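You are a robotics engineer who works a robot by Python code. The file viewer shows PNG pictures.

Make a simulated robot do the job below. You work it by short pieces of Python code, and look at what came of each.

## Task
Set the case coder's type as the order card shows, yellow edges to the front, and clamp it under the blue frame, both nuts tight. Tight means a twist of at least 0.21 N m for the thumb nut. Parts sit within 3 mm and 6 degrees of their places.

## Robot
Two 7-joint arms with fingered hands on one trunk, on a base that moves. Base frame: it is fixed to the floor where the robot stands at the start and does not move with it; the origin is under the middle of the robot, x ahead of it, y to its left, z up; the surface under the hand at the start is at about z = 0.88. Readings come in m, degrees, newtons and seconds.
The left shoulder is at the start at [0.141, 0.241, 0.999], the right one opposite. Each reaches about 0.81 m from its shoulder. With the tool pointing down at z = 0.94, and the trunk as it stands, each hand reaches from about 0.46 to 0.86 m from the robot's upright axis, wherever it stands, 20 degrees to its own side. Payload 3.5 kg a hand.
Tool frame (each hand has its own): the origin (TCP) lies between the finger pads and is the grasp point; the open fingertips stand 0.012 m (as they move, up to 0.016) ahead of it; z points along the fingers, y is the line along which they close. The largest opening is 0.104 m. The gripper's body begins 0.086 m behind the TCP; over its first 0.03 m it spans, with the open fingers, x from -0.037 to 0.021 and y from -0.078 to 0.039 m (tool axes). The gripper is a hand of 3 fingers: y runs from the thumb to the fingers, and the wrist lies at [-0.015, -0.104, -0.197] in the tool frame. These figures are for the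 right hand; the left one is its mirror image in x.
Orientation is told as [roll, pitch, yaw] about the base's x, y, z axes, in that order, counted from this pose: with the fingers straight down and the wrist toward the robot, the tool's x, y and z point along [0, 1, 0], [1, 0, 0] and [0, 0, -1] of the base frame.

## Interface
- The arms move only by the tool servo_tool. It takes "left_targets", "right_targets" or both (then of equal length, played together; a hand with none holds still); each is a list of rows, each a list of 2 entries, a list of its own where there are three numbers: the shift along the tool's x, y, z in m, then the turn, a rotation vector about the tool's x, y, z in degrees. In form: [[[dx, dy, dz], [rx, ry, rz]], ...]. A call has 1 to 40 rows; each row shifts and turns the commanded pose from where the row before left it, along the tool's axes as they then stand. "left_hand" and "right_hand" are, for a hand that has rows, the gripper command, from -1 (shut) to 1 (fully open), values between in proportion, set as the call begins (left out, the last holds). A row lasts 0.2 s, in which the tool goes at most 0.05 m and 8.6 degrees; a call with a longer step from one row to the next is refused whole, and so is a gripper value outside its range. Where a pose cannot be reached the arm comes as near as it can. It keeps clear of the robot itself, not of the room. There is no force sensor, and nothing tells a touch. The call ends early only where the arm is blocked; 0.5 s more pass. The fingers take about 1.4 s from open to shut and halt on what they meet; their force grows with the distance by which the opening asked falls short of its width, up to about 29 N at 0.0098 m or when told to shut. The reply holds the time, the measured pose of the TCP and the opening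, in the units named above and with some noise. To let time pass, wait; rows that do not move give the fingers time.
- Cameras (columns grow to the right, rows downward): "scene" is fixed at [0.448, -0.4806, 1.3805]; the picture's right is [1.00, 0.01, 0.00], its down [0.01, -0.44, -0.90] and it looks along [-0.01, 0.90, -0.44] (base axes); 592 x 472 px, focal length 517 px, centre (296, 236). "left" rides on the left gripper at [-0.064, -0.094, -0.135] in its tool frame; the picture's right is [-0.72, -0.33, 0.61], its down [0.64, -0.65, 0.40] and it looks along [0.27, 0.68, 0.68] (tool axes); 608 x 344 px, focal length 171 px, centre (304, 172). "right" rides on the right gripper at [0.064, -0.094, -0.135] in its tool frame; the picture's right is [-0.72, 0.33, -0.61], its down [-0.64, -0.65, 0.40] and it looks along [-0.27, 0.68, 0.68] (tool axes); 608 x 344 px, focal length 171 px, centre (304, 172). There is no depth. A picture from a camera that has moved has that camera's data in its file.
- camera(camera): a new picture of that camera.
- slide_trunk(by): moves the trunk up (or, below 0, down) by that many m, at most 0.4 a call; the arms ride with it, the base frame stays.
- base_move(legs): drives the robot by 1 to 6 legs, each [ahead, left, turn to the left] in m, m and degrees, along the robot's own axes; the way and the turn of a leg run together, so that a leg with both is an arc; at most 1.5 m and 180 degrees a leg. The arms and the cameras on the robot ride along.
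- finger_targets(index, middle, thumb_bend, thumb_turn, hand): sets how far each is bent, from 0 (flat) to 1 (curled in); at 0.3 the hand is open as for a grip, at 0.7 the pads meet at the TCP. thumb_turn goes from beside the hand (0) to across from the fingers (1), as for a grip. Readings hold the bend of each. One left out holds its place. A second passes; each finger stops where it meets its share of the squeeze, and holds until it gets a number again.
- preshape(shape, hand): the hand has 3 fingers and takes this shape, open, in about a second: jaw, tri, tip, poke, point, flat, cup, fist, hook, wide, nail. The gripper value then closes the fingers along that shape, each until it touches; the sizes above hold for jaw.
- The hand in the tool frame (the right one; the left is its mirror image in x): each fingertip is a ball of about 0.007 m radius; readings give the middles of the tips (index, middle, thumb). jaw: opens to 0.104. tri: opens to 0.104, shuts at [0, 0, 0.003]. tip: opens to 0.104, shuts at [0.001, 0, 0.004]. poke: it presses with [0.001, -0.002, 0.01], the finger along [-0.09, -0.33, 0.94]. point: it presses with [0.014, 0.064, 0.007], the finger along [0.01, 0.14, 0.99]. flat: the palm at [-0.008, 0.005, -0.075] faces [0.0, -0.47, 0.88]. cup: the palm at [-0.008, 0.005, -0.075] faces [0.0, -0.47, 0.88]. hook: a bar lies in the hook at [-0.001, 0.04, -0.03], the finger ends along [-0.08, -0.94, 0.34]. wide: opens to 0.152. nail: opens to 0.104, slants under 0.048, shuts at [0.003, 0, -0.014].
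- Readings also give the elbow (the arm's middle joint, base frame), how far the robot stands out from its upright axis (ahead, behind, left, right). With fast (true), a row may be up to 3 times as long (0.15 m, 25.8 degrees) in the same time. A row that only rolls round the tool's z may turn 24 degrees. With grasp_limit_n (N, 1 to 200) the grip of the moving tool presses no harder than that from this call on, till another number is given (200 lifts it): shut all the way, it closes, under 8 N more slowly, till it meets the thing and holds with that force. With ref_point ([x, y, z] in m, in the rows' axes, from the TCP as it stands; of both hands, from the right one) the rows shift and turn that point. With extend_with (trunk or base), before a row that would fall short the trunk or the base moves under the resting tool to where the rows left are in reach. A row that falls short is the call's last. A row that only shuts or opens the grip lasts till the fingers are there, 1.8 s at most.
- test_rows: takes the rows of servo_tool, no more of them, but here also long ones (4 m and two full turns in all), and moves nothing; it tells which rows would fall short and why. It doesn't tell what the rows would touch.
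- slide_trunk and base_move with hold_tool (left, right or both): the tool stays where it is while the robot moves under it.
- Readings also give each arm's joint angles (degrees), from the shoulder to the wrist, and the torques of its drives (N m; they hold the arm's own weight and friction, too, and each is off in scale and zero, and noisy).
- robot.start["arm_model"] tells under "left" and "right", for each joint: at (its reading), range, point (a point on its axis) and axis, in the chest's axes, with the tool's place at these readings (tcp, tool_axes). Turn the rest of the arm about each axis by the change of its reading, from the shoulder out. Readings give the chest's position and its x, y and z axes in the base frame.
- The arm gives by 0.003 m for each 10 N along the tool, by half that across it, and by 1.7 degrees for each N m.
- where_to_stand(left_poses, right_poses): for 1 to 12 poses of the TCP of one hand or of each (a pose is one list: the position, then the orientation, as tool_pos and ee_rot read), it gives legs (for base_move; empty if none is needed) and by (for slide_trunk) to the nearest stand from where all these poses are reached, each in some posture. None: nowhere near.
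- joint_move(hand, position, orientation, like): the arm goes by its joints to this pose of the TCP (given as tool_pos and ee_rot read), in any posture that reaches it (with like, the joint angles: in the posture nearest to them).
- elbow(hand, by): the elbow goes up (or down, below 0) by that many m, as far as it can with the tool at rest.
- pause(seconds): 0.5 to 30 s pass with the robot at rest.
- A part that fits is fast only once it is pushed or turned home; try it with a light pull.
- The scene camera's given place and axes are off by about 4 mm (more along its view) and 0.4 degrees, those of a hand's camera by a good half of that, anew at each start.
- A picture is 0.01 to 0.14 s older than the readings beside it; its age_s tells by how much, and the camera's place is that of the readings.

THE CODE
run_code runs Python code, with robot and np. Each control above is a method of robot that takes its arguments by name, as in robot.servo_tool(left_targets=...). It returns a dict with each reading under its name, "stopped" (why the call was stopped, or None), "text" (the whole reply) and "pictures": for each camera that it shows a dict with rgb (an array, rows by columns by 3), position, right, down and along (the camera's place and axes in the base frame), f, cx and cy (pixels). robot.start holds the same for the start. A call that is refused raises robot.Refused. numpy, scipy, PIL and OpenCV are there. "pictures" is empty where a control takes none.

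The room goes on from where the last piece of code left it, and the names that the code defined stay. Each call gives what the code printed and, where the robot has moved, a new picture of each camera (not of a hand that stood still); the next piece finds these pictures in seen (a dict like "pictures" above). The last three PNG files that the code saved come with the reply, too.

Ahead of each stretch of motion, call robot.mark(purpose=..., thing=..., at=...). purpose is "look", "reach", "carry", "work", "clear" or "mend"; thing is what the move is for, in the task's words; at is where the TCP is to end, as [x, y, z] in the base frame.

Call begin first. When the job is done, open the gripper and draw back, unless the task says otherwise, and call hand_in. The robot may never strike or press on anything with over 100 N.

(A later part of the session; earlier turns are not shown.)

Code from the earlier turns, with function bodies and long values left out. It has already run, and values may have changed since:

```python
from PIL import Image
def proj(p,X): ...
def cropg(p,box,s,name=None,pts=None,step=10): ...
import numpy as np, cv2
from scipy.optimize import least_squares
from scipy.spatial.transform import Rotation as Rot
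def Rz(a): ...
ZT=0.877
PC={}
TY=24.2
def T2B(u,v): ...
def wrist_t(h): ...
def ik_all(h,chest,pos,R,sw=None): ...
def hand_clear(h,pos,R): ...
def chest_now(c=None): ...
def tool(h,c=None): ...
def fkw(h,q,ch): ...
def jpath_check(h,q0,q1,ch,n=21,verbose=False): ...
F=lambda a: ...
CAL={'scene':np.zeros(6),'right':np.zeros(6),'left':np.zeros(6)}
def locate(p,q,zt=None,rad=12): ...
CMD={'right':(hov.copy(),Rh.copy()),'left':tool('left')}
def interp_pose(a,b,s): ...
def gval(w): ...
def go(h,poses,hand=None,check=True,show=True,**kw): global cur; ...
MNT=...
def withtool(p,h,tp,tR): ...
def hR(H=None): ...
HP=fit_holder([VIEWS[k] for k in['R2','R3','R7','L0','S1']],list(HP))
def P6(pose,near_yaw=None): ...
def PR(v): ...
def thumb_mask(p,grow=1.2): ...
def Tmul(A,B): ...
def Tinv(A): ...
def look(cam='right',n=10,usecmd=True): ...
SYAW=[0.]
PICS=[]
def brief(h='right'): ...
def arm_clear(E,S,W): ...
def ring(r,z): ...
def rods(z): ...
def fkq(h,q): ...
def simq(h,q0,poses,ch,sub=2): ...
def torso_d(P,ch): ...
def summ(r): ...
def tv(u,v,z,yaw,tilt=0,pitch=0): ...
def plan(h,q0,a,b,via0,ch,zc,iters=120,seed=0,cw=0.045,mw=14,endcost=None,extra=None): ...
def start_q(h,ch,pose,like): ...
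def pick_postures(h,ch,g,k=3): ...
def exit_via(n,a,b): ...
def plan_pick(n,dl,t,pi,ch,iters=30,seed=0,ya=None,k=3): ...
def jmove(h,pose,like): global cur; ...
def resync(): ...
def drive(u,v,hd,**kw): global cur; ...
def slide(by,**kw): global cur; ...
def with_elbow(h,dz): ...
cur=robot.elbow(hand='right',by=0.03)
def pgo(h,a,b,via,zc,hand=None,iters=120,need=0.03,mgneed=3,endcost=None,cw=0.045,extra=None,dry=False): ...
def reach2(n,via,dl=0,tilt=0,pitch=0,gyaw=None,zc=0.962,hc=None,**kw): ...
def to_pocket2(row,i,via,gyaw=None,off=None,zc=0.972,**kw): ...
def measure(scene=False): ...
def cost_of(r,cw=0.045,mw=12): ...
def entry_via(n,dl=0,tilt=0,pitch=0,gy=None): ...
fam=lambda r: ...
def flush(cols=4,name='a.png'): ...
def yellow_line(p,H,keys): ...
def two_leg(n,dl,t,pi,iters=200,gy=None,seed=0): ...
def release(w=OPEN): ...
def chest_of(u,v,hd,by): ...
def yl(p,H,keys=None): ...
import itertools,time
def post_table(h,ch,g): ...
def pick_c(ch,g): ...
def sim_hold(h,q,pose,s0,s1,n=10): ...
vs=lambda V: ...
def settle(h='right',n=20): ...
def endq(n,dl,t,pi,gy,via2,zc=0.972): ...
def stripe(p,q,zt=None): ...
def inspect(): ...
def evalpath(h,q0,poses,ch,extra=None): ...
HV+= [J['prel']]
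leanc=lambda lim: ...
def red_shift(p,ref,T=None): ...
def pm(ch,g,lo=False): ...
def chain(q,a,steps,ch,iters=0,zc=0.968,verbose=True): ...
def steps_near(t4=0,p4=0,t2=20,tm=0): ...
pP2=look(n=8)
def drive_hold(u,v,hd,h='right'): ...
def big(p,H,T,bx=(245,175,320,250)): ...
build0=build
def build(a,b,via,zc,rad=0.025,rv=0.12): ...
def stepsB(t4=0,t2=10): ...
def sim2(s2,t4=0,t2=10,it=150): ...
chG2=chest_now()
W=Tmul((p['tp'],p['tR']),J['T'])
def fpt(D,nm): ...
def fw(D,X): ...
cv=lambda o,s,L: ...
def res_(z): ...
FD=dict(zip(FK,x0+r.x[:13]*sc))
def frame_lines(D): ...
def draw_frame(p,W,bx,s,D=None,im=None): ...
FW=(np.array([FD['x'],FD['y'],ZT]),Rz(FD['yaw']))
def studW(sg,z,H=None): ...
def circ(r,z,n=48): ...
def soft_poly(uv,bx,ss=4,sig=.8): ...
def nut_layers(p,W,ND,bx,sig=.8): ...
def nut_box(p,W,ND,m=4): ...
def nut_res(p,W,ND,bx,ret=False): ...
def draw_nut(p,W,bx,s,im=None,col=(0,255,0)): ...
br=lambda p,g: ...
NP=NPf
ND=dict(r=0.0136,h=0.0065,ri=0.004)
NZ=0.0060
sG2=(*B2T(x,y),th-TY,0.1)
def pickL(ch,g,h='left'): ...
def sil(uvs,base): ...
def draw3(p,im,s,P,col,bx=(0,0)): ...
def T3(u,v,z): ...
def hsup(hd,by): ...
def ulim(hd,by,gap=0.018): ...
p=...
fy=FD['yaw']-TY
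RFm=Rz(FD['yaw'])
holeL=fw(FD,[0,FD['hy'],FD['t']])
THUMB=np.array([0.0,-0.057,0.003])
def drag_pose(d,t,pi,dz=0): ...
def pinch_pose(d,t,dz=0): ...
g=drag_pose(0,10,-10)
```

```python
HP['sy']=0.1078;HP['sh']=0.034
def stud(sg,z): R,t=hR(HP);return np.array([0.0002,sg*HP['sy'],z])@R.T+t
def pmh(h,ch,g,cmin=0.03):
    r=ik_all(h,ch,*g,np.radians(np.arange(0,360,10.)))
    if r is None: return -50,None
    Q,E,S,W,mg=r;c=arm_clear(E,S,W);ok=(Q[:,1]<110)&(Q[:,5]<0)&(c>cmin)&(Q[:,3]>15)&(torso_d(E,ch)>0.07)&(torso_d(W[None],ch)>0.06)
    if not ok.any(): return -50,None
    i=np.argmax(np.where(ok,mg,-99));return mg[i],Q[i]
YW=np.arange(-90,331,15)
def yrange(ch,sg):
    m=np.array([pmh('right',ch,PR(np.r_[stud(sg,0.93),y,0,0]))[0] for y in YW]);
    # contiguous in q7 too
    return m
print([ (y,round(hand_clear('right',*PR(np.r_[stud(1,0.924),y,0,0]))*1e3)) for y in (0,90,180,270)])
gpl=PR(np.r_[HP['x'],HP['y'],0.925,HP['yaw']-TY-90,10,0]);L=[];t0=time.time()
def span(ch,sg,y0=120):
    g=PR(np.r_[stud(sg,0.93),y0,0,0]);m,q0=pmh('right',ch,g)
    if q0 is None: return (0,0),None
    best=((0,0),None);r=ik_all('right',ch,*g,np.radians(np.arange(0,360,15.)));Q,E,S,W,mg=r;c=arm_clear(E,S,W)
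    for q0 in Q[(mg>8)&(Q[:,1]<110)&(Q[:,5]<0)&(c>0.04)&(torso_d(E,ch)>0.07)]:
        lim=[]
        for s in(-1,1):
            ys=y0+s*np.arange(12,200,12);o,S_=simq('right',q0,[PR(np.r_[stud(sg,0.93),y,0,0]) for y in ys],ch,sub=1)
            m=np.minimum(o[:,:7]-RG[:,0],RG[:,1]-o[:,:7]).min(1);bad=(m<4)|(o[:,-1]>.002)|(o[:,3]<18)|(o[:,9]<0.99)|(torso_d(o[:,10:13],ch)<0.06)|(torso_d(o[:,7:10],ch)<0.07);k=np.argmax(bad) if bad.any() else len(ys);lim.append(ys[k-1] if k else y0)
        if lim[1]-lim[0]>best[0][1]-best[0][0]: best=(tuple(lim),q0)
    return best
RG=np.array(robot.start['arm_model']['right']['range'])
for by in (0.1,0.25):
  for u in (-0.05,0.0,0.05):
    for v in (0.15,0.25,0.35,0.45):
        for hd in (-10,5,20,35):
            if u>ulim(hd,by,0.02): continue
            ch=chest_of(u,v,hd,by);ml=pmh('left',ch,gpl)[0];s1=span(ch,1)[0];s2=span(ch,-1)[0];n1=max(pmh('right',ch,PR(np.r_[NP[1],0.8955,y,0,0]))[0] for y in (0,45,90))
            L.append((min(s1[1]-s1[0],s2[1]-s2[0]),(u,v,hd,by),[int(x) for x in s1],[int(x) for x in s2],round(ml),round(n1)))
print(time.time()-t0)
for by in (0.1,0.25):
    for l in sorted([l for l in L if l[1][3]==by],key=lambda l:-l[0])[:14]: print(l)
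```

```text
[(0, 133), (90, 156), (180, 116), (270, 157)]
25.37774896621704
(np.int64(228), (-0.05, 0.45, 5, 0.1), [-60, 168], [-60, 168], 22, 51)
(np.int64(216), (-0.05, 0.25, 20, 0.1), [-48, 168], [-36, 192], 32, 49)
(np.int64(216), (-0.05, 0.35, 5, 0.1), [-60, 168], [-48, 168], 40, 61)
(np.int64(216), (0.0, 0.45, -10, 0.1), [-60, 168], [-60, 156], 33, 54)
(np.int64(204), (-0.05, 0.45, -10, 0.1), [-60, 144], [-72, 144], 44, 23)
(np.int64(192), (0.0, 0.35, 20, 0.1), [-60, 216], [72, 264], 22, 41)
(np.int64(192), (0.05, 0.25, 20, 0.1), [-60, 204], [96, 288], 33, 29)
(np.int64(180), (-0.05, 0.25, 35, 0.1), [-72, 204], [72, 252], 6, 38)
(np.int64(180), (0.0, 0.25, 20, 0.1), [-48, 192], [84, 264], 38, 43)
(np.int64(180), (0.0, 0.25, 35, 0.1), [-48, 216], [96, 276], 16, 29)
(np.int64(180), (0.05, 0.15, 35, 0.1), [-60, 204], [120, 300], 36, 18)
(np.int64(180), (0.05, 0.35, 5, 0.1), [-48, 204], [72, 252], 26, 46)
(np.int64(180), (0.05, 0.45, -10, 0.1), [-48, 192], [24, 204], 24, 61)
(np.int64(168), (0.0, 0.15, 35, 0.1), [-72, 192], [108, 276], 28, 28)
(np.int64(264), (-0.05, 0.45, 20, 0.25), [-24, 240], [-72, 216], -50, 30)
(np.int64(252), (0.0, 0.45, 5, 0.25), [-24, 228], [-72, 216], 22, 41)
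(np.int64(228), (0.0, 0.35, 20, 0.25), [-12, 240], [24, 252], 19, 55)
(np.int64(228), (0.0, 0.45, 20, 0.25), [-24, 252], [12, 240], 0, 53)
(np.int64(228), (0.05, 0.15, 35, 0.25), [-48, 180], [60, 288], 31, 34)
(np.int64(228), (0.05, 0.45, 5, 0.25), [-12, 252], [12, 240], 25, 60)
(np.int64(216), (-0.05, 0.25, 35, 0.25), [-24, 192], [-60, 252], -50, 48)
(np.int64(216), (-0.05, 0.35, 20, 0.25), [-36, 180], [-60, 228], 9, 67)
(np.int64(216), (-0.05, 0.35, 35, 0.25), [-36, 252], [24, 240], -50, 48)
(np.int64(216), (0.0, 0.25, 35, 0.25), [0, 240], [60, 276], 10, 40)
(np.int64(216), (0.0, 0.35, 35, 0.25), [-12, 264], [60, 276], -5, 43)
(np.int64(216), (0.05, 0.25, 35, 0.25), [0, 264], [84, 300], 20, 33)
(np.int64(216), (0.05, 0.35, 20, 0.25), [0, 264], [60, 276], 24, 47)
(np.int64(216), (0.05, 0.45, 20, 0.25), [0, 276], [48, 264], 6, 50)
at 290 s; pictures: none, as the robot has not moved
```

```python
a=P6(CMD['right'],180);b=np.r_[NP[2],0.95,30,0,0];best=None
for sd in range(4):
    v1,c1,r1=plan('right',cur['right_joint angles'],a,b,[tv(0.52,0.08,0.985,110),tv(0.62,-0.15,0.98,60),tv(0.80,-0.14,0.97,38)],chG2,0.968,300,seed=sd,cw=0.045,endcost=leanc(15));print(round(c1),summ(r1),vs(v1))
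    if best is None or c1<best[1]: best=(v1,c1,r1)
robot.mark(purpose='reach',thing='thumb nut',at=F(np.r_[NP[2],0.8955]))
pgo('right',a,b,best[0],0.968,iters=0);SYAW[0]=30
cur=robot.preshape(shape='tri',hand='right');print(cur['right_fingertips'],cur['right_bend'],cur['right_width'])
p=look();pN=p;W=(np.r_[NP[2],ZT+NZ],np.eye(3));PICS.append(draw_nut(p,W,(220,170,340,270),6));flush()
```

```text
63 arm 44 hand 17 self 186 margin 13(j4) err 0.1 rows 25 dq 14 q [108, 59, -88, 42, 97, -60, -16] [[0.52, 0.06, 1.03, 127.03, 0.49, -2.71], [0.63, -0.11, 0.96, 88.36, 2.57, -3.06], [0.86, -0.17, 0.97, 52.51, 4.68, -4.03]]
63 arm 44 hand 17 self 180 margin 17(j6) err 0.0 rows 25 dq 12 q [107, 59, -86, 42, 95, -61, -16] [[0.48, 0.12, 0.95, 134.45, 4.72, -1.95], [0.68, -0.16, 0.99, 72.41, 6.79, -4.63], [0.86, -0.13, 0.88, 51.12, 5.4, -2.96]]
66 arm 44 hand 17 self 191 margin 12(j4) err 0.0 rows 27 dq 13 q [108, 59, -89, 42, 97, -60, -16] [[0.53, 0.15, 1.01, 138.14, 12.99, -1.17], [0.63, -0.13, 0.95, 102.61, 9.21, 5.23], [0.86, -0.22, 0.96, 72.38, -12.76, -1.37]]
63 arm 44 hand 17 self 186 margin 17(j6) err 0.0 rows 25 dq 12 q [107, 59, -86, 42, 95, -61, -16] [[0.53, 0.04, 0.96, 124.76, 3.61, -1.26], [0.61, -0.12, 0.93, 95.87, 0.93, -11.49], [0.87, -0.16, 0.97, 49.58, 2.73, -3.56]]
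plan: arm 44 hand 17 self 186 margin 14(j4) err 0.1 rows 25 dq 14 q [108, 59, -88, 42, 96, -60, -16] [[0.52, 0.06, 1.03, 127.03, 0.49, -2.71], [0.63, -0.11, 0.96, 88.36, 2.57, -3.06], [0.86, -0.17, 0.97, 52.51, 4.68, -4.03]]
Traceback (most recent call last):
  File "code165", line 7, in <module>
    pgo('right',a,b,best[0],0.968,iters=0);SYAW[0]=30
    ~~~^^^^^^^^^^^^^^^^^^^^^^^^^^^^^^^^^^^
  File "code77", line 8, in pgo
    if min(r['arm'],r['hand'])<need or r['mg']<mgneed: raise RuntimeError('plan not good enough')
                                                       ^^^^^^^^^^^^^^^^^^^^^^^^^^^^^^^^^^^^^^^^^^
RuntimeError: plan not good enough
at 290 s; pictures: none, as the robot has not moved
```

```python
for yw in (30,35,40,43):
    print(yw,[round(hand_clear('right',*PR(np.r_[NP[2],z,yw,0,0]))*1e3) for z in(0.8955,0.92,0.935,0.95,0.968)],pick_postures('right',chG2,PR(np.r_[NP[2],0.8955,yw,0,0]))[1].round())
b=np.r_[NP[2]+T2B(0,-0.008),0.935,40,0,0];best=None
for sd in range(4):
    v1,c1,r1=plan('right',cur['right_joint angles'],a,b,[tv(0.52,0.08,0.985,120),tv(0.62,-0.14,0.98,75),tv(0.84,-0.15,0.96,46)],chG2,0.962,300,seed=sd,cw=0.045,endcost=leanc(15));print(round(c1),summ(r1),vs(v1))
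    if best is None or c1<best[1]: best=(v1,c1,r1)
```

```text
30 [49, 37, 30, 22, 13] [ 92.  59. -68.  43.  87. -59. -16.]
35 [50, 38, 31, 24, 16] [ 93.  57. -69.  38.  92. -60. -26.]
40 [54, 42, 36, 29, 21] [ 95.  54. -71.  31.  97. -62. -36.]
43 [57, 46, 39, 33, 26] [ 94.  51. -62.  25.  93. -65. -43.]
35 arm 56 hand 35 self 189 margin 12(j4) err 0.1 rows 26 dq 17 q [105, 55, -84, 29, 105, -64, -37] [[0.52, 0.11, 1.01, 124.97, 5.14, 3.54], [0.6, -0.14, 0.99, 72.96, 0.0, 1.49], [0.87, -0.15, 0.94, 50.54, -1.63, 0.44]]
33 arm 56 hand 35 self 190 margin 13(j4) err 0.1 rows 24 dq 14 q [104, 55, -81, 29, 103, -65, -37] [[0.57, 0.03, 0.99, 118.34, 2.82, -6.66], [0.61, -0.14, 0.99, 90.2, 1.43, -7.42], [0.85, -0.13, 0.96, 56.57, 4.23, -3.68]]
33 arm 56 hand 35 self 191 margin 13(j4) err 0.0 rows 24 dq 10 q [105, 55, -84, 29, 105, -64, -37] [[0.53, 0.12, 0.97, 130.88, 8.02, -0.13], [0.61, -0.14, 0.98, 99.96, 7.33, 0.23], [0.85, -0.13, 0.95, 55.75, 3.12, -1.4]]
33 arm 56 hand 35 self 191 margin 14(j4) err 0.1 rows 24 dq 13 q [104, 55, -81, 29, 103, -65, -37] [[0.53, 0.12, 0.99, 138.13, 5.23, -6.92], [0.62, -0.15, 0.94, 89.8, -0.24, -7.02], [0.87, -0.14, 0.92, 56.34, -1.62, -3.76]]
at 290 s; pictures: none, as the robot has not moved
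```

```python
robot.mark(purpose='reach',thing='thumb nut',at=F(np.r_[NP[2],0.8955]))
pgo('right',a,b,best[0],0.962,iters=0);SYAW[0]=40
cur=robot.preshape(shape='tri',hand='right');print(cur['right_fingertips'],cur['right_bend'],cur['right_width'])
p=look();pN=p;W=(np.r_[NP[2],ZT+NZ],np.eye(3));PICS.append(draw_nut(p,W,(220,150,360,280),6));flush()
```

```text
plan: arm 57 hand 35 self 191 margin 14(j4) err 0.1 rows 24 dq 14 q [104, 55, -81, 30, 103, -64, -36] [[0.57, 0.03, 0.99, 118.34, 2.82, -6.66], [0.61, -0.14, 0.99, 90.2, 1.43, -7.42], [0.85, -0.13, 0.96, 56.57, 4.23, -3.68]]
t 294.8 stop None right [ 0.9   -0.057  0.934] err mm [-0.1 -0.4 -1.3] deg [-0.3 -0.1  0. ] w 0.0292 q [103, 55, -79, 30, 101, -65, -36] elbow [ 0.551 -0.143  1.109]
[[0.0081, 0.0547, 0.0045], [-0.009, 0.0542, 0.004], [0.0, -0.0578, 0.0017]] [0.32, 0.34, 0.35, 0.98] 0.0941
at 300 s; pictures: scene, right, a.png
```

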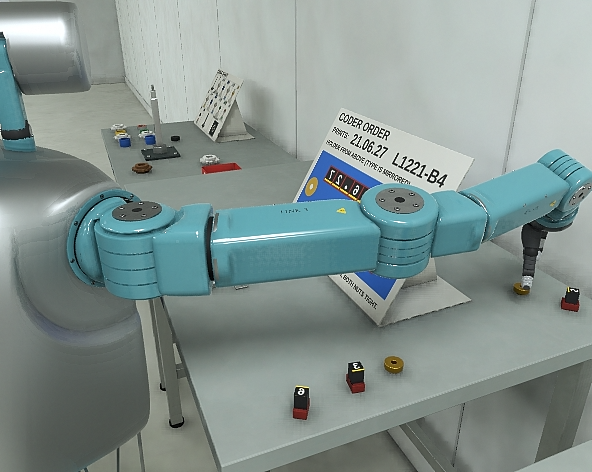

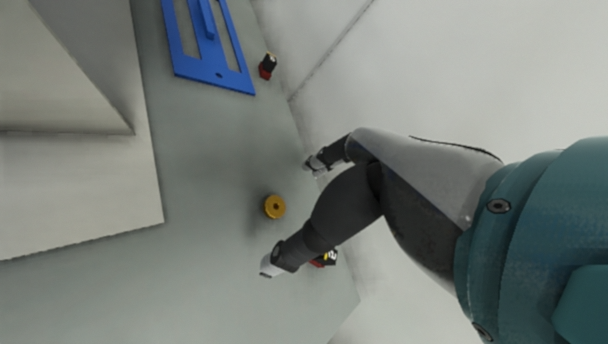

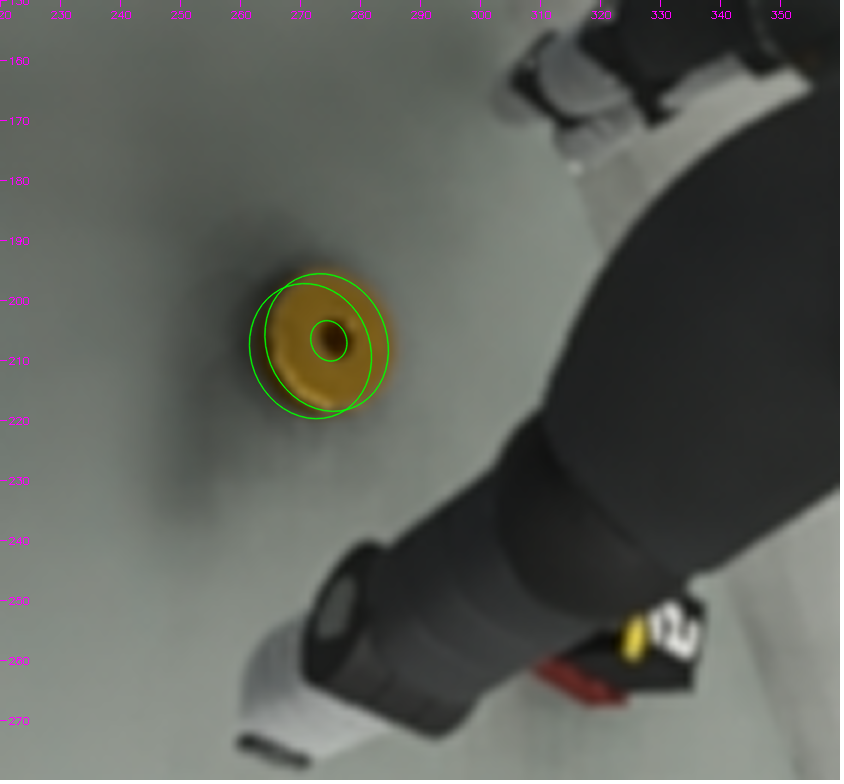

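```python
def fit_nut(p,W,free=(1,1,0),rot=0,sp=3.,show=True,nd=None):
    nd=nd or ND;fr=np.array(free,float);x=np.zeros(5);c=np.array([0,0,nd['h']/2])
    def pose(z):
        R=Rot.from_rotvec(np.radians([z[3],z[4],0])*(rot>0)).as_matrix()@W[1];return W[0]+W[1]@c+z[:3]*1e-3*(fr>0)-R@c,R
    for it in range(3):
        bx=nut_box(p,pose(x),nd,4)
        f=lambda z:np.r_[nut_res(p,pose(z-10),nd,bx)/12,(z[:3]-10)/np.maximum(fr*sp,1e-2),(z[3:]-10)/max(rot,1e-2)]
        r=least_squares(f,x+10,diff_step=0.005,max_nfev=12);x=r.x-10
    Wn=pose(x)
    if show: print('nut fit change',x.round(2),'rms',(12*np.sqrt((r.fun**2).mean())).round(1));PICS.append(draw_nut(p,Wn,nut_box(p,Wn,nd,14),7))
    return Wn
Wn=fit_nut(pN,W);NUTC=np.array([-0.0004,-0.0004,0.0037])
def nut_grasp(p,Wn,yaw,h='right'):
    R=PR([0,0,0,yaw,0,0])[1];want=(np.r_[Wn[0][:2],ZT+0.0098]-R@NUTC,R);return Tmul(CMD[h],Tmul(Tinv((p['tp'],p['tR'])),want))
g=nut_grasp(pN,Wn,40);print(g[0],g[0]-CMD['right'][0])
g1=(g[0]+[0,0,0.02],g[1])
go('right',[interp_pose(CMD['right'],g1,.5),g1,interp_pose(g1,g,.45),interp_pose(g1,g,.8),g],hand=gval(0.040));print(cur['right_fingertips'],cur['right_width'])
p=look(n=12);pN1=p;Wn1=fit_nut({**p,'mask':thumb_mask(p,2)},Wn);print('nut in tool',(p['tR'].T@(Wn1[0]+[0,0,ND['h']/2]-p['tp'])*1e3).round(2))
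S=look('scene',12);PICS.append(cropg(S,(495,250,555,305),9,pts=[proj(S,p['tp']+p['tR']@np.array(t)) for t in cur['right_fingertips']]));flush()
```

```text
nut fit change [1.21 0.43 0.   0.   0.  ] rms 4.1
[0.8415 0.3256 0.8967] [-0.0024  0.0084 -0.0383]
t 303.4 stop None right [ 0.902 -0.048  0.896] err mm [ 0.9  0.5 -0.2] deg [-0.2 -0.   0. ] w 0.0419 q [98, 54, -78, 30, 102, -60, -37] elbow [ 0.553 -0.14   1.09 ]
[[0.0076, 0.028, 0.0048], [-0.0083, 0.0261, 0.0042], [0.0002, -0.029, 0.0028]] 0.0419
nut fit change [-0.33  0.19  0.    0.    0.  ] rms 3.8
nut in tool [-0.16 -0.58  4.55]
at 303 s; pictures: scene, right, a.png
```

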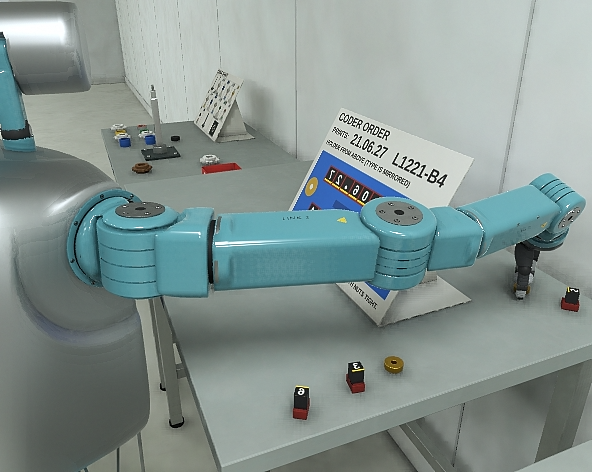

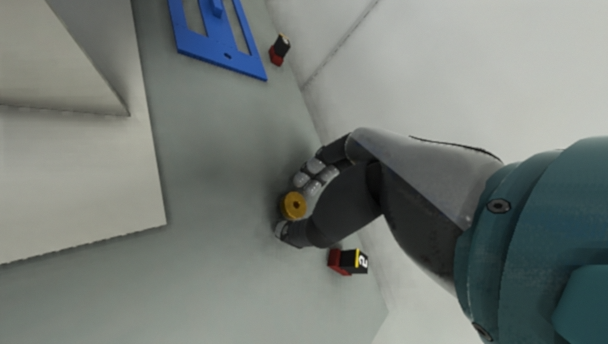

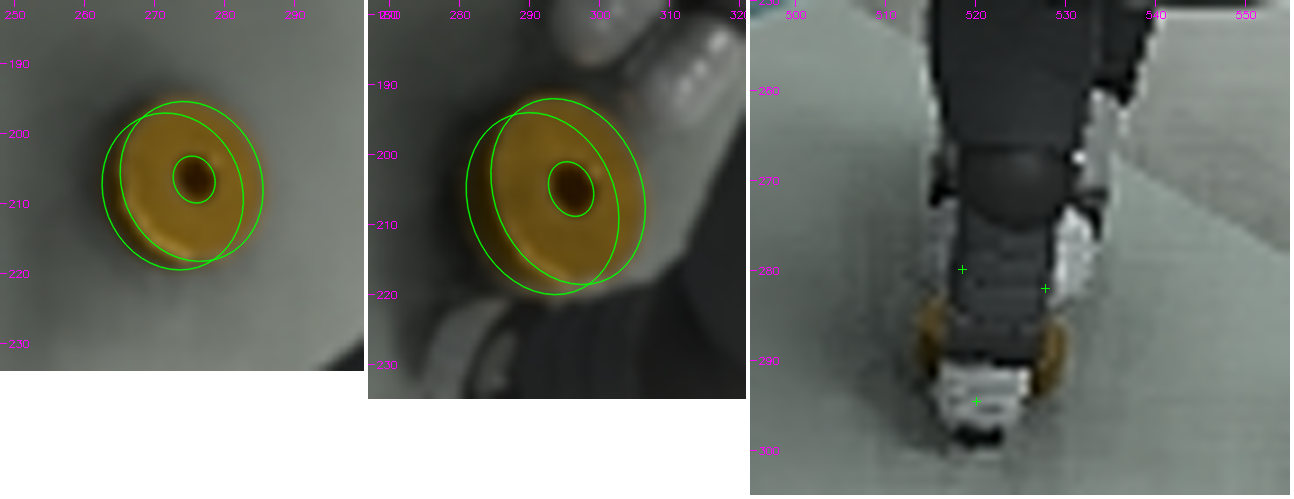

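```python
go('right',[CMD['right']],hand=-1,grasp_limit_n=10,check=False,show=False);print(cur['right_width'],cur['right_fingertips'],cur['right_bend'])
p=withtool(look(n=12),'right',pN1['tp'],pN1['tR']);pN2=p
Wn2=fit_nut({**p,'mask':thumb_mask(p,1.5)},Wn1,rot=3);TN=Tmul(Tinv((p['tp'],p['tR'])),Wn2);print('disc underside in tool',(TN[0]*1e3).round(2),'axis',TN[1][:,2].round(3))
PICS.append(cropg(p,(260,160,340,245),7));flush()
```

```text
0.0207 [[0.0092, 0.0157, 0.0047], [-0.0084, 0.0162, 0.0038], [0.0002, -0.0214, 0.0031]] [0.63, 0.63, 0.6, 1.0]
nut fit change [-0.36 -2.05  0.   -6.59 -1.36] rms 3.2
disc underside in tool [-0.96 -2.89  7.77] axis [ 0.071  0.093 -0.993]
at 305 s; pictures: scene, right, a.png
```

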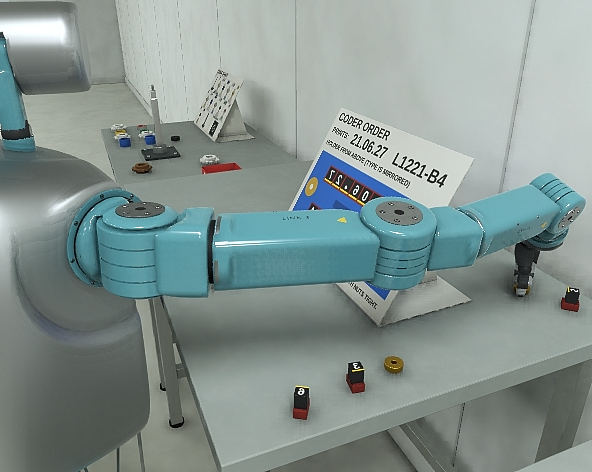

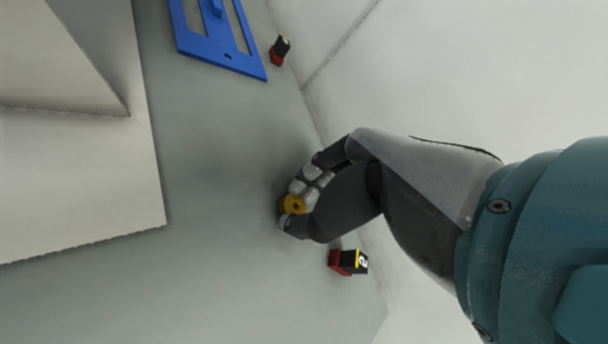

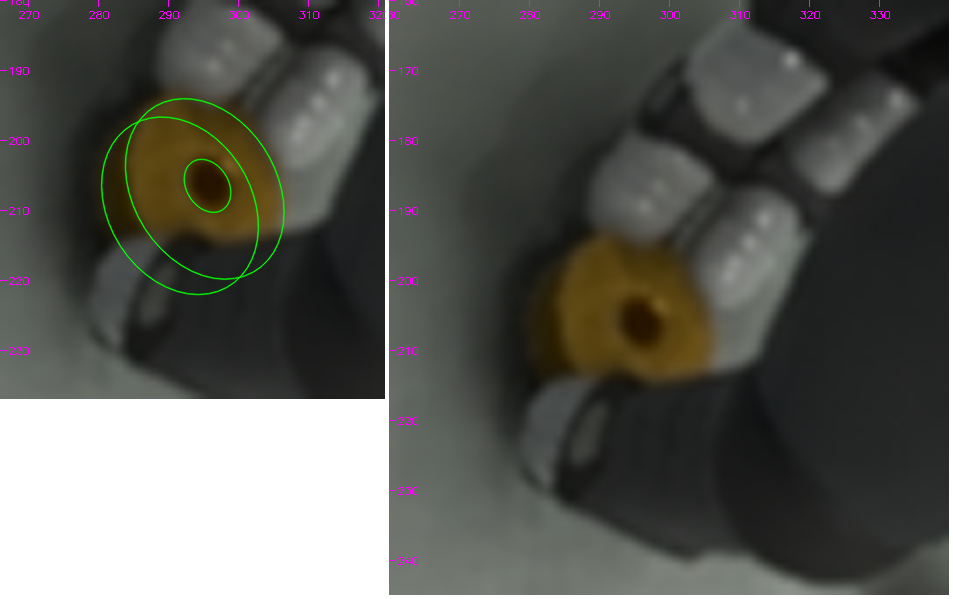

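```python
TLT,PIT=12,-10
for hd in (-45,-50,-55,-60):
    print(hd,[(v,pickL(chest_of(0.306-.022-hsup(hd,.1),v,hd,.1),drag_pose(0,TLT,PIT))[0],pickL(chest_of(0.306-.022-hsup(hd,.1),v,hd,.1),pinch_pose(0.1,TLT))[0]) for v in (0.4,0.45,0.5,0.55)],round(0.306-.022-hsup(hd,.1),3))
sH=(0.06,0.50,-54,0.1);chH=chest_of(*sH)
def rel(pose,s0,s1):
    """pose riding from stand s0 to stand s1"""
    R=Rz(s1[2]-s0[2]);return R@(pose[0]-np.r_[T2B(*s0[:2]),0])+np.r_[T2B(*s1[:2]),0],R@pose[1]
def relv(x,s0,s1): return P6(rel(PR(x),s0,s1),x[3]+s1[2]-s0[2])
qL=cur['left_joint angles'];aL=P6(tool('left'),30);print('left now at H',vs([relv(aL,sG2,sH)]))
for rdy in [tv(0.72,0.56,0.99,-65,5,0),tv(0.66,0.56,1.0,-60,0,0),tv(0.78,0.52,0.98,-75,10,-5)]:
    rG=relv(rdy,sH,sG2);r=evalpath('left',qL,build0(aL,rG,[],0.9),chG2);print(vs([rG]),summ(r))
    b=P6(drag_pose(0,TLT,PIT),-90);r2=evalpath('left',r['q'],build0(rdy,b,[],0.93),chH);print('    ',summ(r2))
print([q.round().astype(int).tolist() for q in pick_postures('left',chH,drag_pose(0,TLT,PIT))])
```

```text
-45 [(0.4, 61, 71), (0.45, 64, 75), (0.5, 55, 75), (0.55, -99, -99)] 0.06
-50 [(0.4, 63, 72), (0.45, 68, 77), (0.5, 69, 80), (0.55, -99, 77)] 0.059
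-55 [(0.4, 63, 72), (0.45, 70, 78), (0.5, 73, 82), (0.55, 73, 83)] 0.059
-60 [(0.4, 62, 70), (0.45, 70, 78), (0.5, 75, 83), (0.55, 77, 85)] 0.061
left now at H [[0.57, 0.46, 1.27, -53.8, -0.0, 0.1]]
[[0.02, 0.75, 0.99, 21.8, 5.0, -0.0]] arm -43 hand 632 self 189 margin -19(j6) err 0.0 rows 12 dq 16 q [29, 50, 59, 110, 61, -128, -29]
     arm -42 hand 67 self 288 margin -10(j6) err 0.0 rows 11 dq 11 q [72, 43, 7, 43, 57, -84, -73]
[[0.02, 0.69, 1.0, 26.8, 0.0, 0.0]] arm -52 hand 628 self 188 margin -27(j6) err 0.0 rows 11 dq 19 q [32, 46, 63, 121, 67, -140, -14]
     arm -54 hand 51 self 279 margin -21(j6) err 0.0 rows 12 dq 12 q [72, 43, 8, 43, 56, -84, -74]
[[0.06, 0.81, 0.98, 11.8, 10.0, -5.0]] arm -31 hand 628 self 190 margin -8(j6) err 0.0 rows 12 dq 15 q [30, 53, 50, 97, 64, -112, -43]
     arm -29 hand 73 self 296 margin 4(j6) err 0.0 rows 10 dq 10 q [72, 44, 5, 43, 59, -83, -73]
[[74, 54, -23, 43, 84, -73, -69], [88, 62, -66, 43, 115, -61, -72], [117, 60, -128, 43, 159, -51, -85]]
at 305 s; pictures: none, as the robot has not moved
```

```python
rdy=tv(0.72,0.56,0.99,-68,8,-3);rG=relv(rdy,sH,sG2);bD=P6(drag_pose(0,TLT,PIT),-90)
Q,E,S_,W_,mg=ik_all('left',chG2,*PR(rG),np.radians(np.arange(0,360,8.)))
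for q,e,m in zip(Q,E,mg):
    if m>10 and q[5]<0 and 1.04<e[2]<1.22:
        r2=evalpath('left',q,build0(rdy,bD,[],0.93),chH);print(q.round().astype(int).tolist(),(e@Rz(TY)).round(2),int(np.abs(q-qL).max()),'|',summ(r2))
```

```text
[-52, 60, 94, 112, 97, -78, -25] [-0.25  0.52  1.05] 89 | arm 69 hand 68 self 322 margin -7(j1) err 0.0 rows 11 dq 11 q [-74, 118, 76, 43, 140, -54, -78]
[128, 120, -86, 112, 97, -78, -25] [-0.25  0.52  1.05] 116 | arm 69 hand 68 self 322 margin 23(j5) err 0.0 rows 11 dq 11 q [106, 62, -104, 43, 140, -54, -78]
[115, 120, -80, 112, 101, -72, -26] [-0.26  0.51  1.08] 110 | arm 70 hand 68 self 328 margin 28(j2) err 0.0 rows 11 dq 11 q [101, 63, -92, 43, 132, -56, -76]
[103, 122, -74, 112, 106, -65, -27] [-0.26  0.5   1.11] 105 | arm 71 hand 68 self 332 margin 27(j2) err 0.0 rows 11 dq 11 q [95, 62, -80, 43, 124, -58, -74]
[91, 124, -70, 112, 111, -59, -30] [-0.26  0.5   1.14] 100 | arm 71 hand 68 self 336 margin 25(j2) err 0.0 rows 11 dq 11 q [89, 62, -68, 43, 116, -61, -72]
[81, 126, -66, 112, 117, -52, -33] [-0.26  0.49  1.17] 96 | arm 71 hand 68 self 336 margin 23(j2) err 0.0 rows 11 dq 11 q [84, 60, -56, 43, 108, -64, -71]
[72, 129, -63, 112, 125, -46, -38] [-0.25  0.48  1.2 ] 94 | arm 70 hand 68 self 332 margin 20(j2) err 0.0 rows 11 dq 11 q [79, 58, -43, 43, 99, -67, -70]
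at 305 s; pictures: none, as the robot has not moved
```

```python
qT=start_q('left',chG2,PR(rG),np.array([95,123,-71,112,110,-60,-29]));print(jpath_check('left',qL,qT,chG2,11,verbose=True))
a=P6(CMD['right'],40);park=tv(0.68,-0.17,0.98,62);best=None
for sd in range(3):
    v1,c1,r1=plan('right',cur['right_joint angles'],a,park,[tv(0.86,-0.14,0.965,46)],chG2,0.935,200,seed=sd,cw=0.04,endcost=leanc(8));print(round(c1),summ(r1),vs(v1))
    if best is None or c1<best[1]: best=(v1,c1,r1)
pth=build(a,park,best[0],0.935)
for P_,R_ in pth: print((P_@Rz(TY)).round(3),round(P6((P_,R_))[3]),round(np.linalg.norm(P_[:2]-PC['5'][:2]),3))
```

```text
[[0.112 0.595 1.264 0.633 0.281]
 [0.106 0.619 1.248 0.639 0.275]
 [0.097 0.643 1.23  0.648 0.267]
 [0.086 0.666 1.209 0.657 0.258]
 [0.074 0.687 1.186 0.665 0.247]
 [0.061 0.706 1.159 0.672 0.235]
 [0.049 0.723 1.13  0.676 0.222]
 [0.038 0.736 1.098 0.677 0.207]
 [0.029 0.745 1.064 0.676 0.191]
 [0.024 0.751 1.027 0.672 0.174]
 [0.022 0.753 0.99  0.665 0.156]]
(np.float64(0.6327610465241594), np.float64(0.15597444719686548), np.float64(0.9899322964092776))
9 arm 51 hand 40 self 333 margin 16(j4) err 0.0 rows 11 dq 12 q [102, 105, -76, 92, 115, -76, -42] [[0.86, -0.14, 0.95, 46.0, 0.0, 0.83]]
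9 arm 51 hand 40 self 333 margin 16(j4) err 0.0 rows 11 dq 14 q [101, 105, -75, 92, 115, -76, -42] [[0.86, -0.16, 0.96, 49.54, 0.0, -1.56]]
9 arm 51 hand 40 self 333 margin 14(j4) err 0.0 rows 11 dq 14 q [103, 105, -76, 92, 115, -76, -42] [[0.87, -0.15, 0.96, 46.0, 0.0, 0.0]]
[ 0.901 -0.048  0.909] 40 0.081
[ 0.9   -0.053  0.929] 40 0.077
[ 0.893 -0.078  0.944] 42 0.062
[ 0.881 -0.113  0.954] 44 0.058
[ 0.85  -0.14   0.963] 47 0.09
[ 0.812 -0.154  0.969] 51 0.131
[ 0.771 -0.161  0.973] 54 0.173
[ 0.735 -0.165  0.976] 57 0.209
[ 0.708 -0.167  0.978] 60 0.236
[ 0.689 -0.169  0.979] 61 0.254
[ 0.68 -0.17  0.98] 62 0.263
at 305 s; pictures: none, as the robot has not moved
```

```python
robot.mark(purpose='carry',thing='thumb nut',at=F(PR(park)[0]))
pgo('right',a,park,best[0],0.935,iters=0);SYAW[0]=62
p=look(n=12);pN3=p;PICS.append(cropg(p,(260,160,340,245),5))
robot.mark(purpose='reach',thing='blue frame',at=F(drag_pose(0,TLT,PIT)[0]))
jmove('left',PR(rG),qT)
cur=robot.preshape(shape='tip',hand='left');print(cur['left_fingertips'],cur['left_width'],cur['stands out']);flush()
```

```text
plan: arm 51 hand 40 self 333 margin 15(j4) err 0.0 rows 11 dq 14 q [103, 105, -76, 92, 115, -76, -42] [[0.87, -0.15, 0.96, 46.0, 0.0, 0.0]]
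t 307.4 stop None right [ 0.68  -0.17   0.979] err mm [ 0.1  0.5 -1.1] deg [-0.3  0.1 -0. ] w 0.0204 q [108, 104, -80, 92, 113, -78, -41] elbow [ 0.382 -0.335  1.104]
t 310.5 stop None left [0.022 0.752 0.991] err mm [ 0.2 -0.7  0.8] deg [-0.   0.3  0.2] w 0.1032 q [91, 124, -70, 112, 111, -58, -30] elbow [-0.265  0.493  1.143]
[[-0.0005, 0.0577, 0.0029], [0.009, -0.0034, -0.0439], [0.0003, -0.0587, 0.0025]] 0.1032 [0.445, 0.24, 0.628, 0.681]
at 311 s; pictures: scene, right, left, a.png
```

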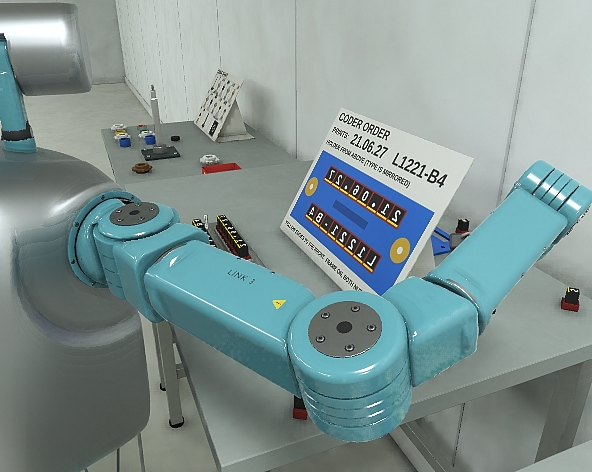

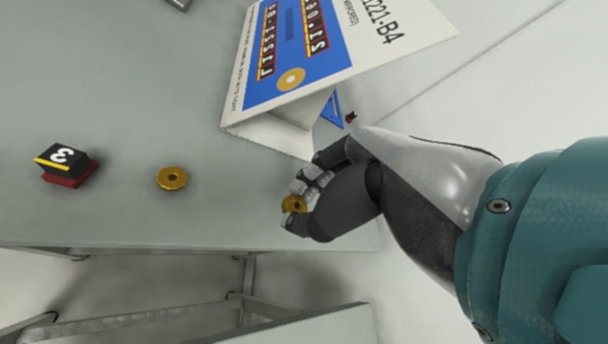

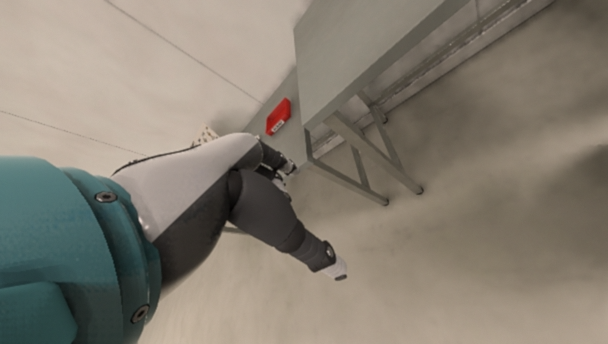

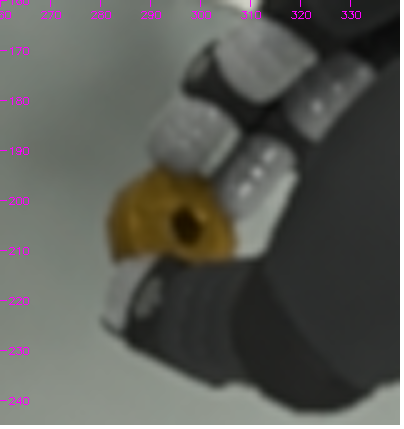

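```python
def arc(s0,s1,n=12):
    p0,p1=np.array(s0[:2]),np.array(s1[:2]);th=np.radians(s1[2]-s0[2]);out=[]
    for s in np.linspace(0,1,n+1):
        k=np.sin(s*th/2)/np.sin(th/2) if abs(th)>1e-6 else s;p=p0+k*(Rz(np.degrees((s-1)*th/2))[:2,:2]@(p1-p0));out.append((p[0],p[1],s0[2]+s*(s1[2]-s0[2]),s0[3]))
    return out
def sweep(s0,s1,extra=None):
    for s in arc(s0,s1,8):
        ch=chest_of(*s);o=[]
        for h in('left','right'):
            p,R,P=fkw(h,np.array(cur[h+'_joint angles']),ch);o.append(((p@Rz(TY)).round(2).tolist(),round(hand_clear(h,p,R)*1e3),round(arm_clear(P[3][None],P[1],P[5])[0]*1e3)))
        print(np.round(s[:3],2),'torso gap',round((0.306-s[0]-hsup(s[2],s[3]))*1e3),o)
sweep(sG2,sH)
drive(*sH[:3]);brief('left');chH=chest_now()
```

```text
[ 0.04  0.09 32.8 ] torso gap 46 [([0.02, 0.75, 0.99], 664, 162), ([0.68, -0.17, 0.98], 87, 122)]
[ 0.01  0.14 21.95] torso gap 93 [([0.11, 0.79, 0.99], 611, 162), ([0.58, -0.24, 0.98], 170, 122)]
[-0.01  0.19 11.1 ] torso gap 137 [([0.21, 0.81, 0.99], 554, 162), ([0.48, -0.29, 0.98], 259, 122)]
[-0.03  0.24  0.25] torso gap 176 [([0.31, 0.81, 0.99], 494, 162), ([0.37, -0.32, 0.98], 346, 122)]
[ -0.03   0.3  -10.6 ] torso gap 155 [([0.41, 0.79, 0.99], 429, 162), ([0.25, -0.33, 0.98], 430, 122)]
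[ -0.02   0.35 -21.45] torso gap 127 [([0.5, 0.76, 0.99], 359, 162), ([0.13, -0.31, 0.98], 514, 122)]
[ -0.     0.41 -32.3 ] torso gap 95 [([0.59, 0.71, 0.99], 283, 162), ([0.02, -0.28, 0.98], 596, 122)]
[  0.02   0.46 -43.15] torso gap 59 [([0.66, 0.64, 0.99], 204, 162), ([-0.08, -0.22, 0.98], 675, 122)]
[  0.06   0.5  -54.  ] torso gap 21 [([0.72, 0.56, 0.99], 125, 162), ([-0.17, -0.15, 0.98], 748, 122)]
base [0.054 0.5  ] -53.7
t 315.5 stop None right [-0.163 -0.15   0.98 ] err mm [0. 0. 0.] deg [0. 0. 0.] w 0.0199 q [108, 104, -80, 92, 113, -78, -41] elbow [-0.344  0.136  1.102]
    ['cut short: leg 1']
t 315.5 stop None left [0.716 0.566 0.99 ] err mm [0. 0. 0.] deg [0. 0. 0.] w 0.1041 q [91, 124, -70, 112, 111, -58, -30] elbow [0.44  0.834 1.142]
    ['cut short: leg 1']
at 316 s; pictures: scene, right, left
```

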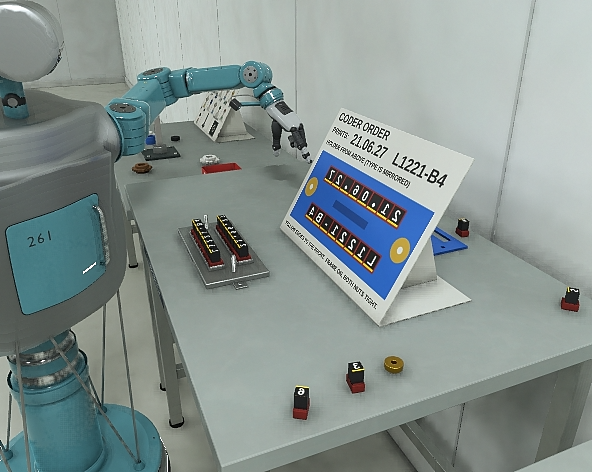

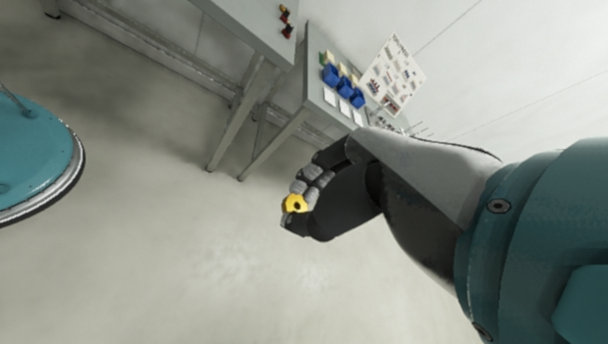

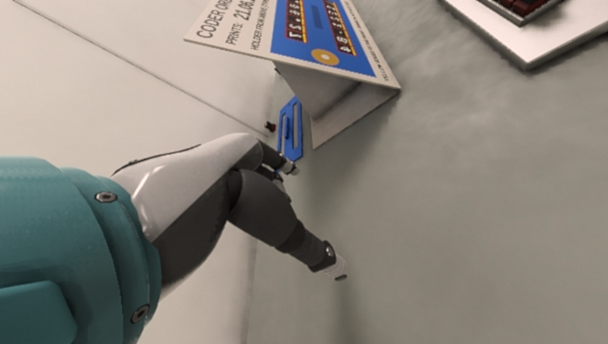

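```python
print(cur['text']);print(cur['stopped'],[k for k in cur if k not in('text','pictures')])
S_old=S;S=look('scene',12)
PICS.append(cropg(S,(60,80,330,300),4,step=20));flush()
for n in ['3','9','5','x']:
    q_,e_=locate(S,PC[n],rad=0);print(n,((q_-PC[n])*[1e3,1e3,1]).round(1))
d=np.abs(S['rgb'].astype(float)-S_old['rgb']).mean(-1);Image.fromarray(np.uint8(np.clip(cv2.resize(d,None,fx=2,fy=2)*4,0,255))).save('b.png')
```

```text
clock: 315.5
left_tool_pos: [0.4208, 0.8094, 0.9903]
left_ee_rot: [8.2, -2.9, -43.5]
left_width: 0.1041
left_shape: tip
left_bend: [0.3, 0.93, 0.3, 0.97]
left_fingertips: [[0.0004, 0.058, 0.0017], [0.0089, -0.0042, -0.0474], [0.0003, -0.0587, 0.0025]]
left_joint angles: [90.9, 123.8, -69.5, 111.6, 111.3, -58.3, -29.8]
left_joint torques: [0.32, 2.31, 5.72, -0.94, 0.12, 0.54, 0.07]
left_elbow: [0.0593, 0.9413, 1.1417]
right_tool_pos: [-0.0868, -0.2036, 0.98]
right_ee_rot: [0.1, 0.3, -0.3]
right_width: 0.0199
right_shape: tri
right_bend: [0.65, 0.64, 0.62, 1.0]
right_fingertips: [[0.01, 0.0145, 0.0025], [-0.0091, 0.0162, 0.0032], [0.0004, -0.0188, 0.0035]]
right_joint angles: [108.5, 104.4, -79.8, 91.6, 113.2, -77.9, -41.2]
right_joint torques: [2.87, -1.32, 6.61, 0.12, 0.53, 0.42, 0.1]
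right_elbow: [-0.3689, -0.0172, 1.1022]
trunk travel left (down, up): [-0.2, 0.554]
robot x, y, heading: [-0.1558, 0.4781, -29.5]
stands out: [0.445, 0.24, 0.628, 0.682]
chest position: [-0.081, 0.4396, 1.106]
chest axes: [[0.8515, -0.4753, -0.2214], [0.4875, 0.8731, 0.0005], [0.1931, -0.1083, 0.9752]]
cut short: leg 1
None ['stopped', 'clock', 'left_tool_pos', 'left_ee_rot', 'left_width', 'left_shape', 'left_bend', 'left_fingertips', 'left_joint angles', 'left_joint torques', 'left_elbow', 'right_tool_pos', 'right_ee_rot', 'right_width', 'right_shape', 'right_bend', 'right_fingertips', 'right_joint angles', 'right_joint torques', 'right_elbow', 'trunk travel left (down, up)', 'robot x, y, heading', 'stands out', 'chest position', 'chest axes', 'cut short']
3 [-0.1  0.1  1. ]
9 [0.1 0.1 1.1]
5 [-0.1 -0.1  0.8]
x [-0.1 -0.3  2.8]
at 316 s; pictures: a.png, b.png
```

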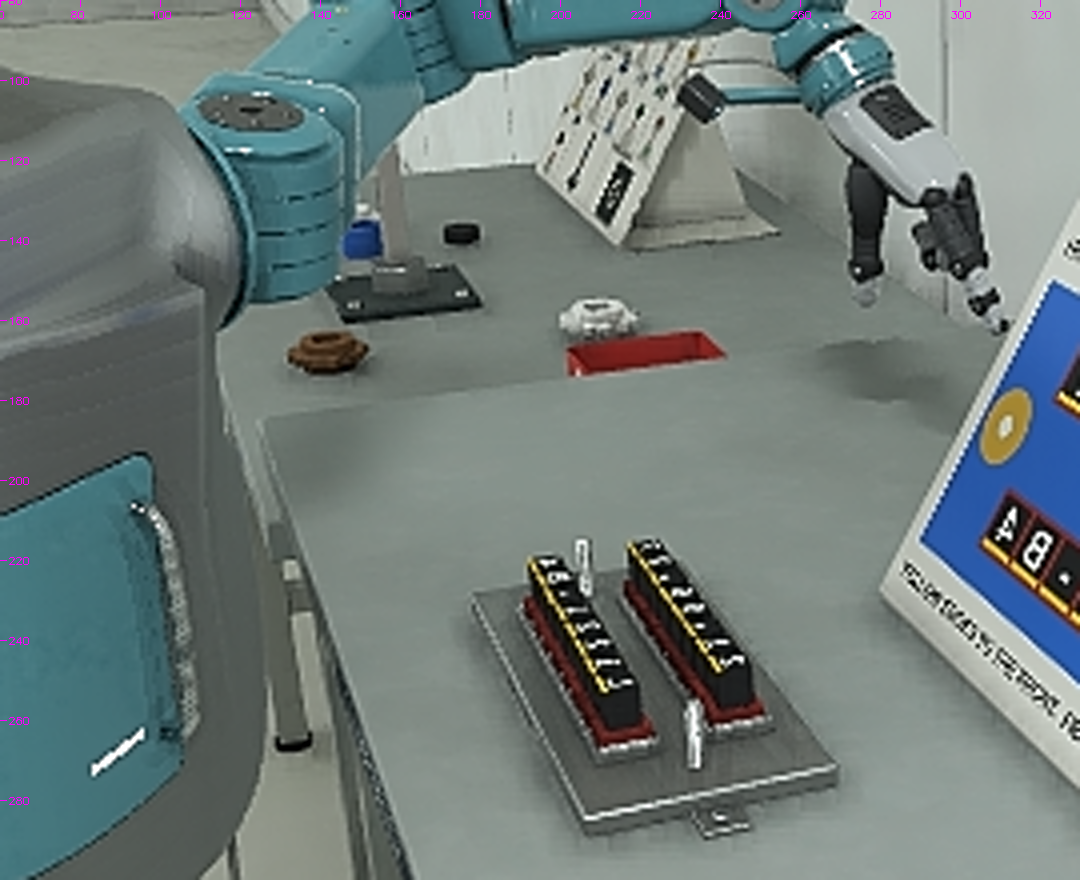

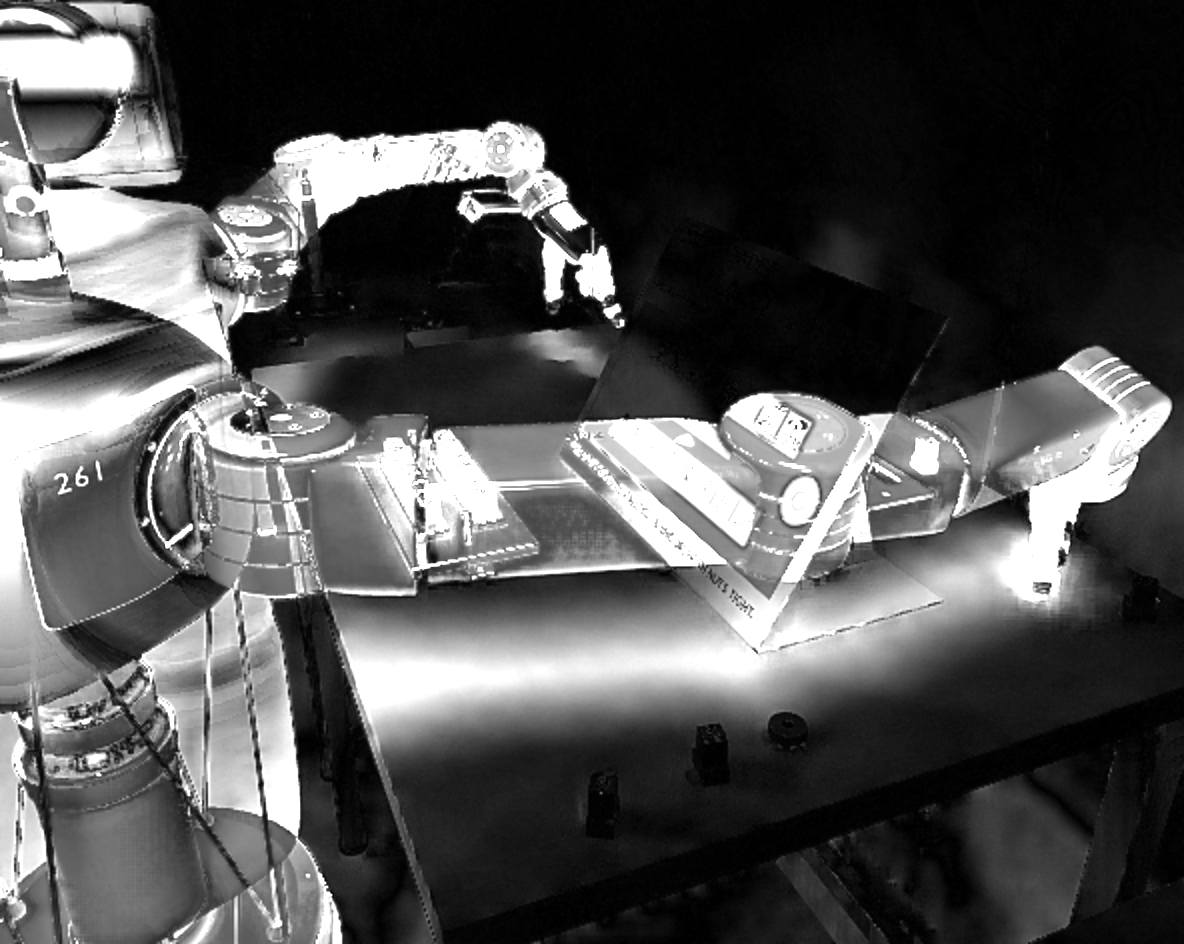

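```python
print(CAL,{k:(v[0].round(4)) for k,v in MNT.items()})
CMD['left']=tool('left');pL=look('left',12);LV=[pL]
PICS.append(draw_frame(pL,FW,(255,85,325,185),9));PICS.append(cropg(pL,(455,0,608,80),4,step=20));flush()
```

```text
{'scene': array([-2.0638,  3.9091,  2.8303,  0.6854, -0.0277,  0.2192]), 'right': array([ 1.0475,  2.3972,  1.7862,  0.0941, -0.0358,  0.0216]), 'left': array([-0.5962, -2.0742, -1.2064,  0.0665,  0.033 ,  0.0807])} {'right': array([ 0.0642, -0.0943, -0.1353]), 'left': array([-0.0642, -0.0943, -0.1353])}
at 316 s; pictures: a.png
```

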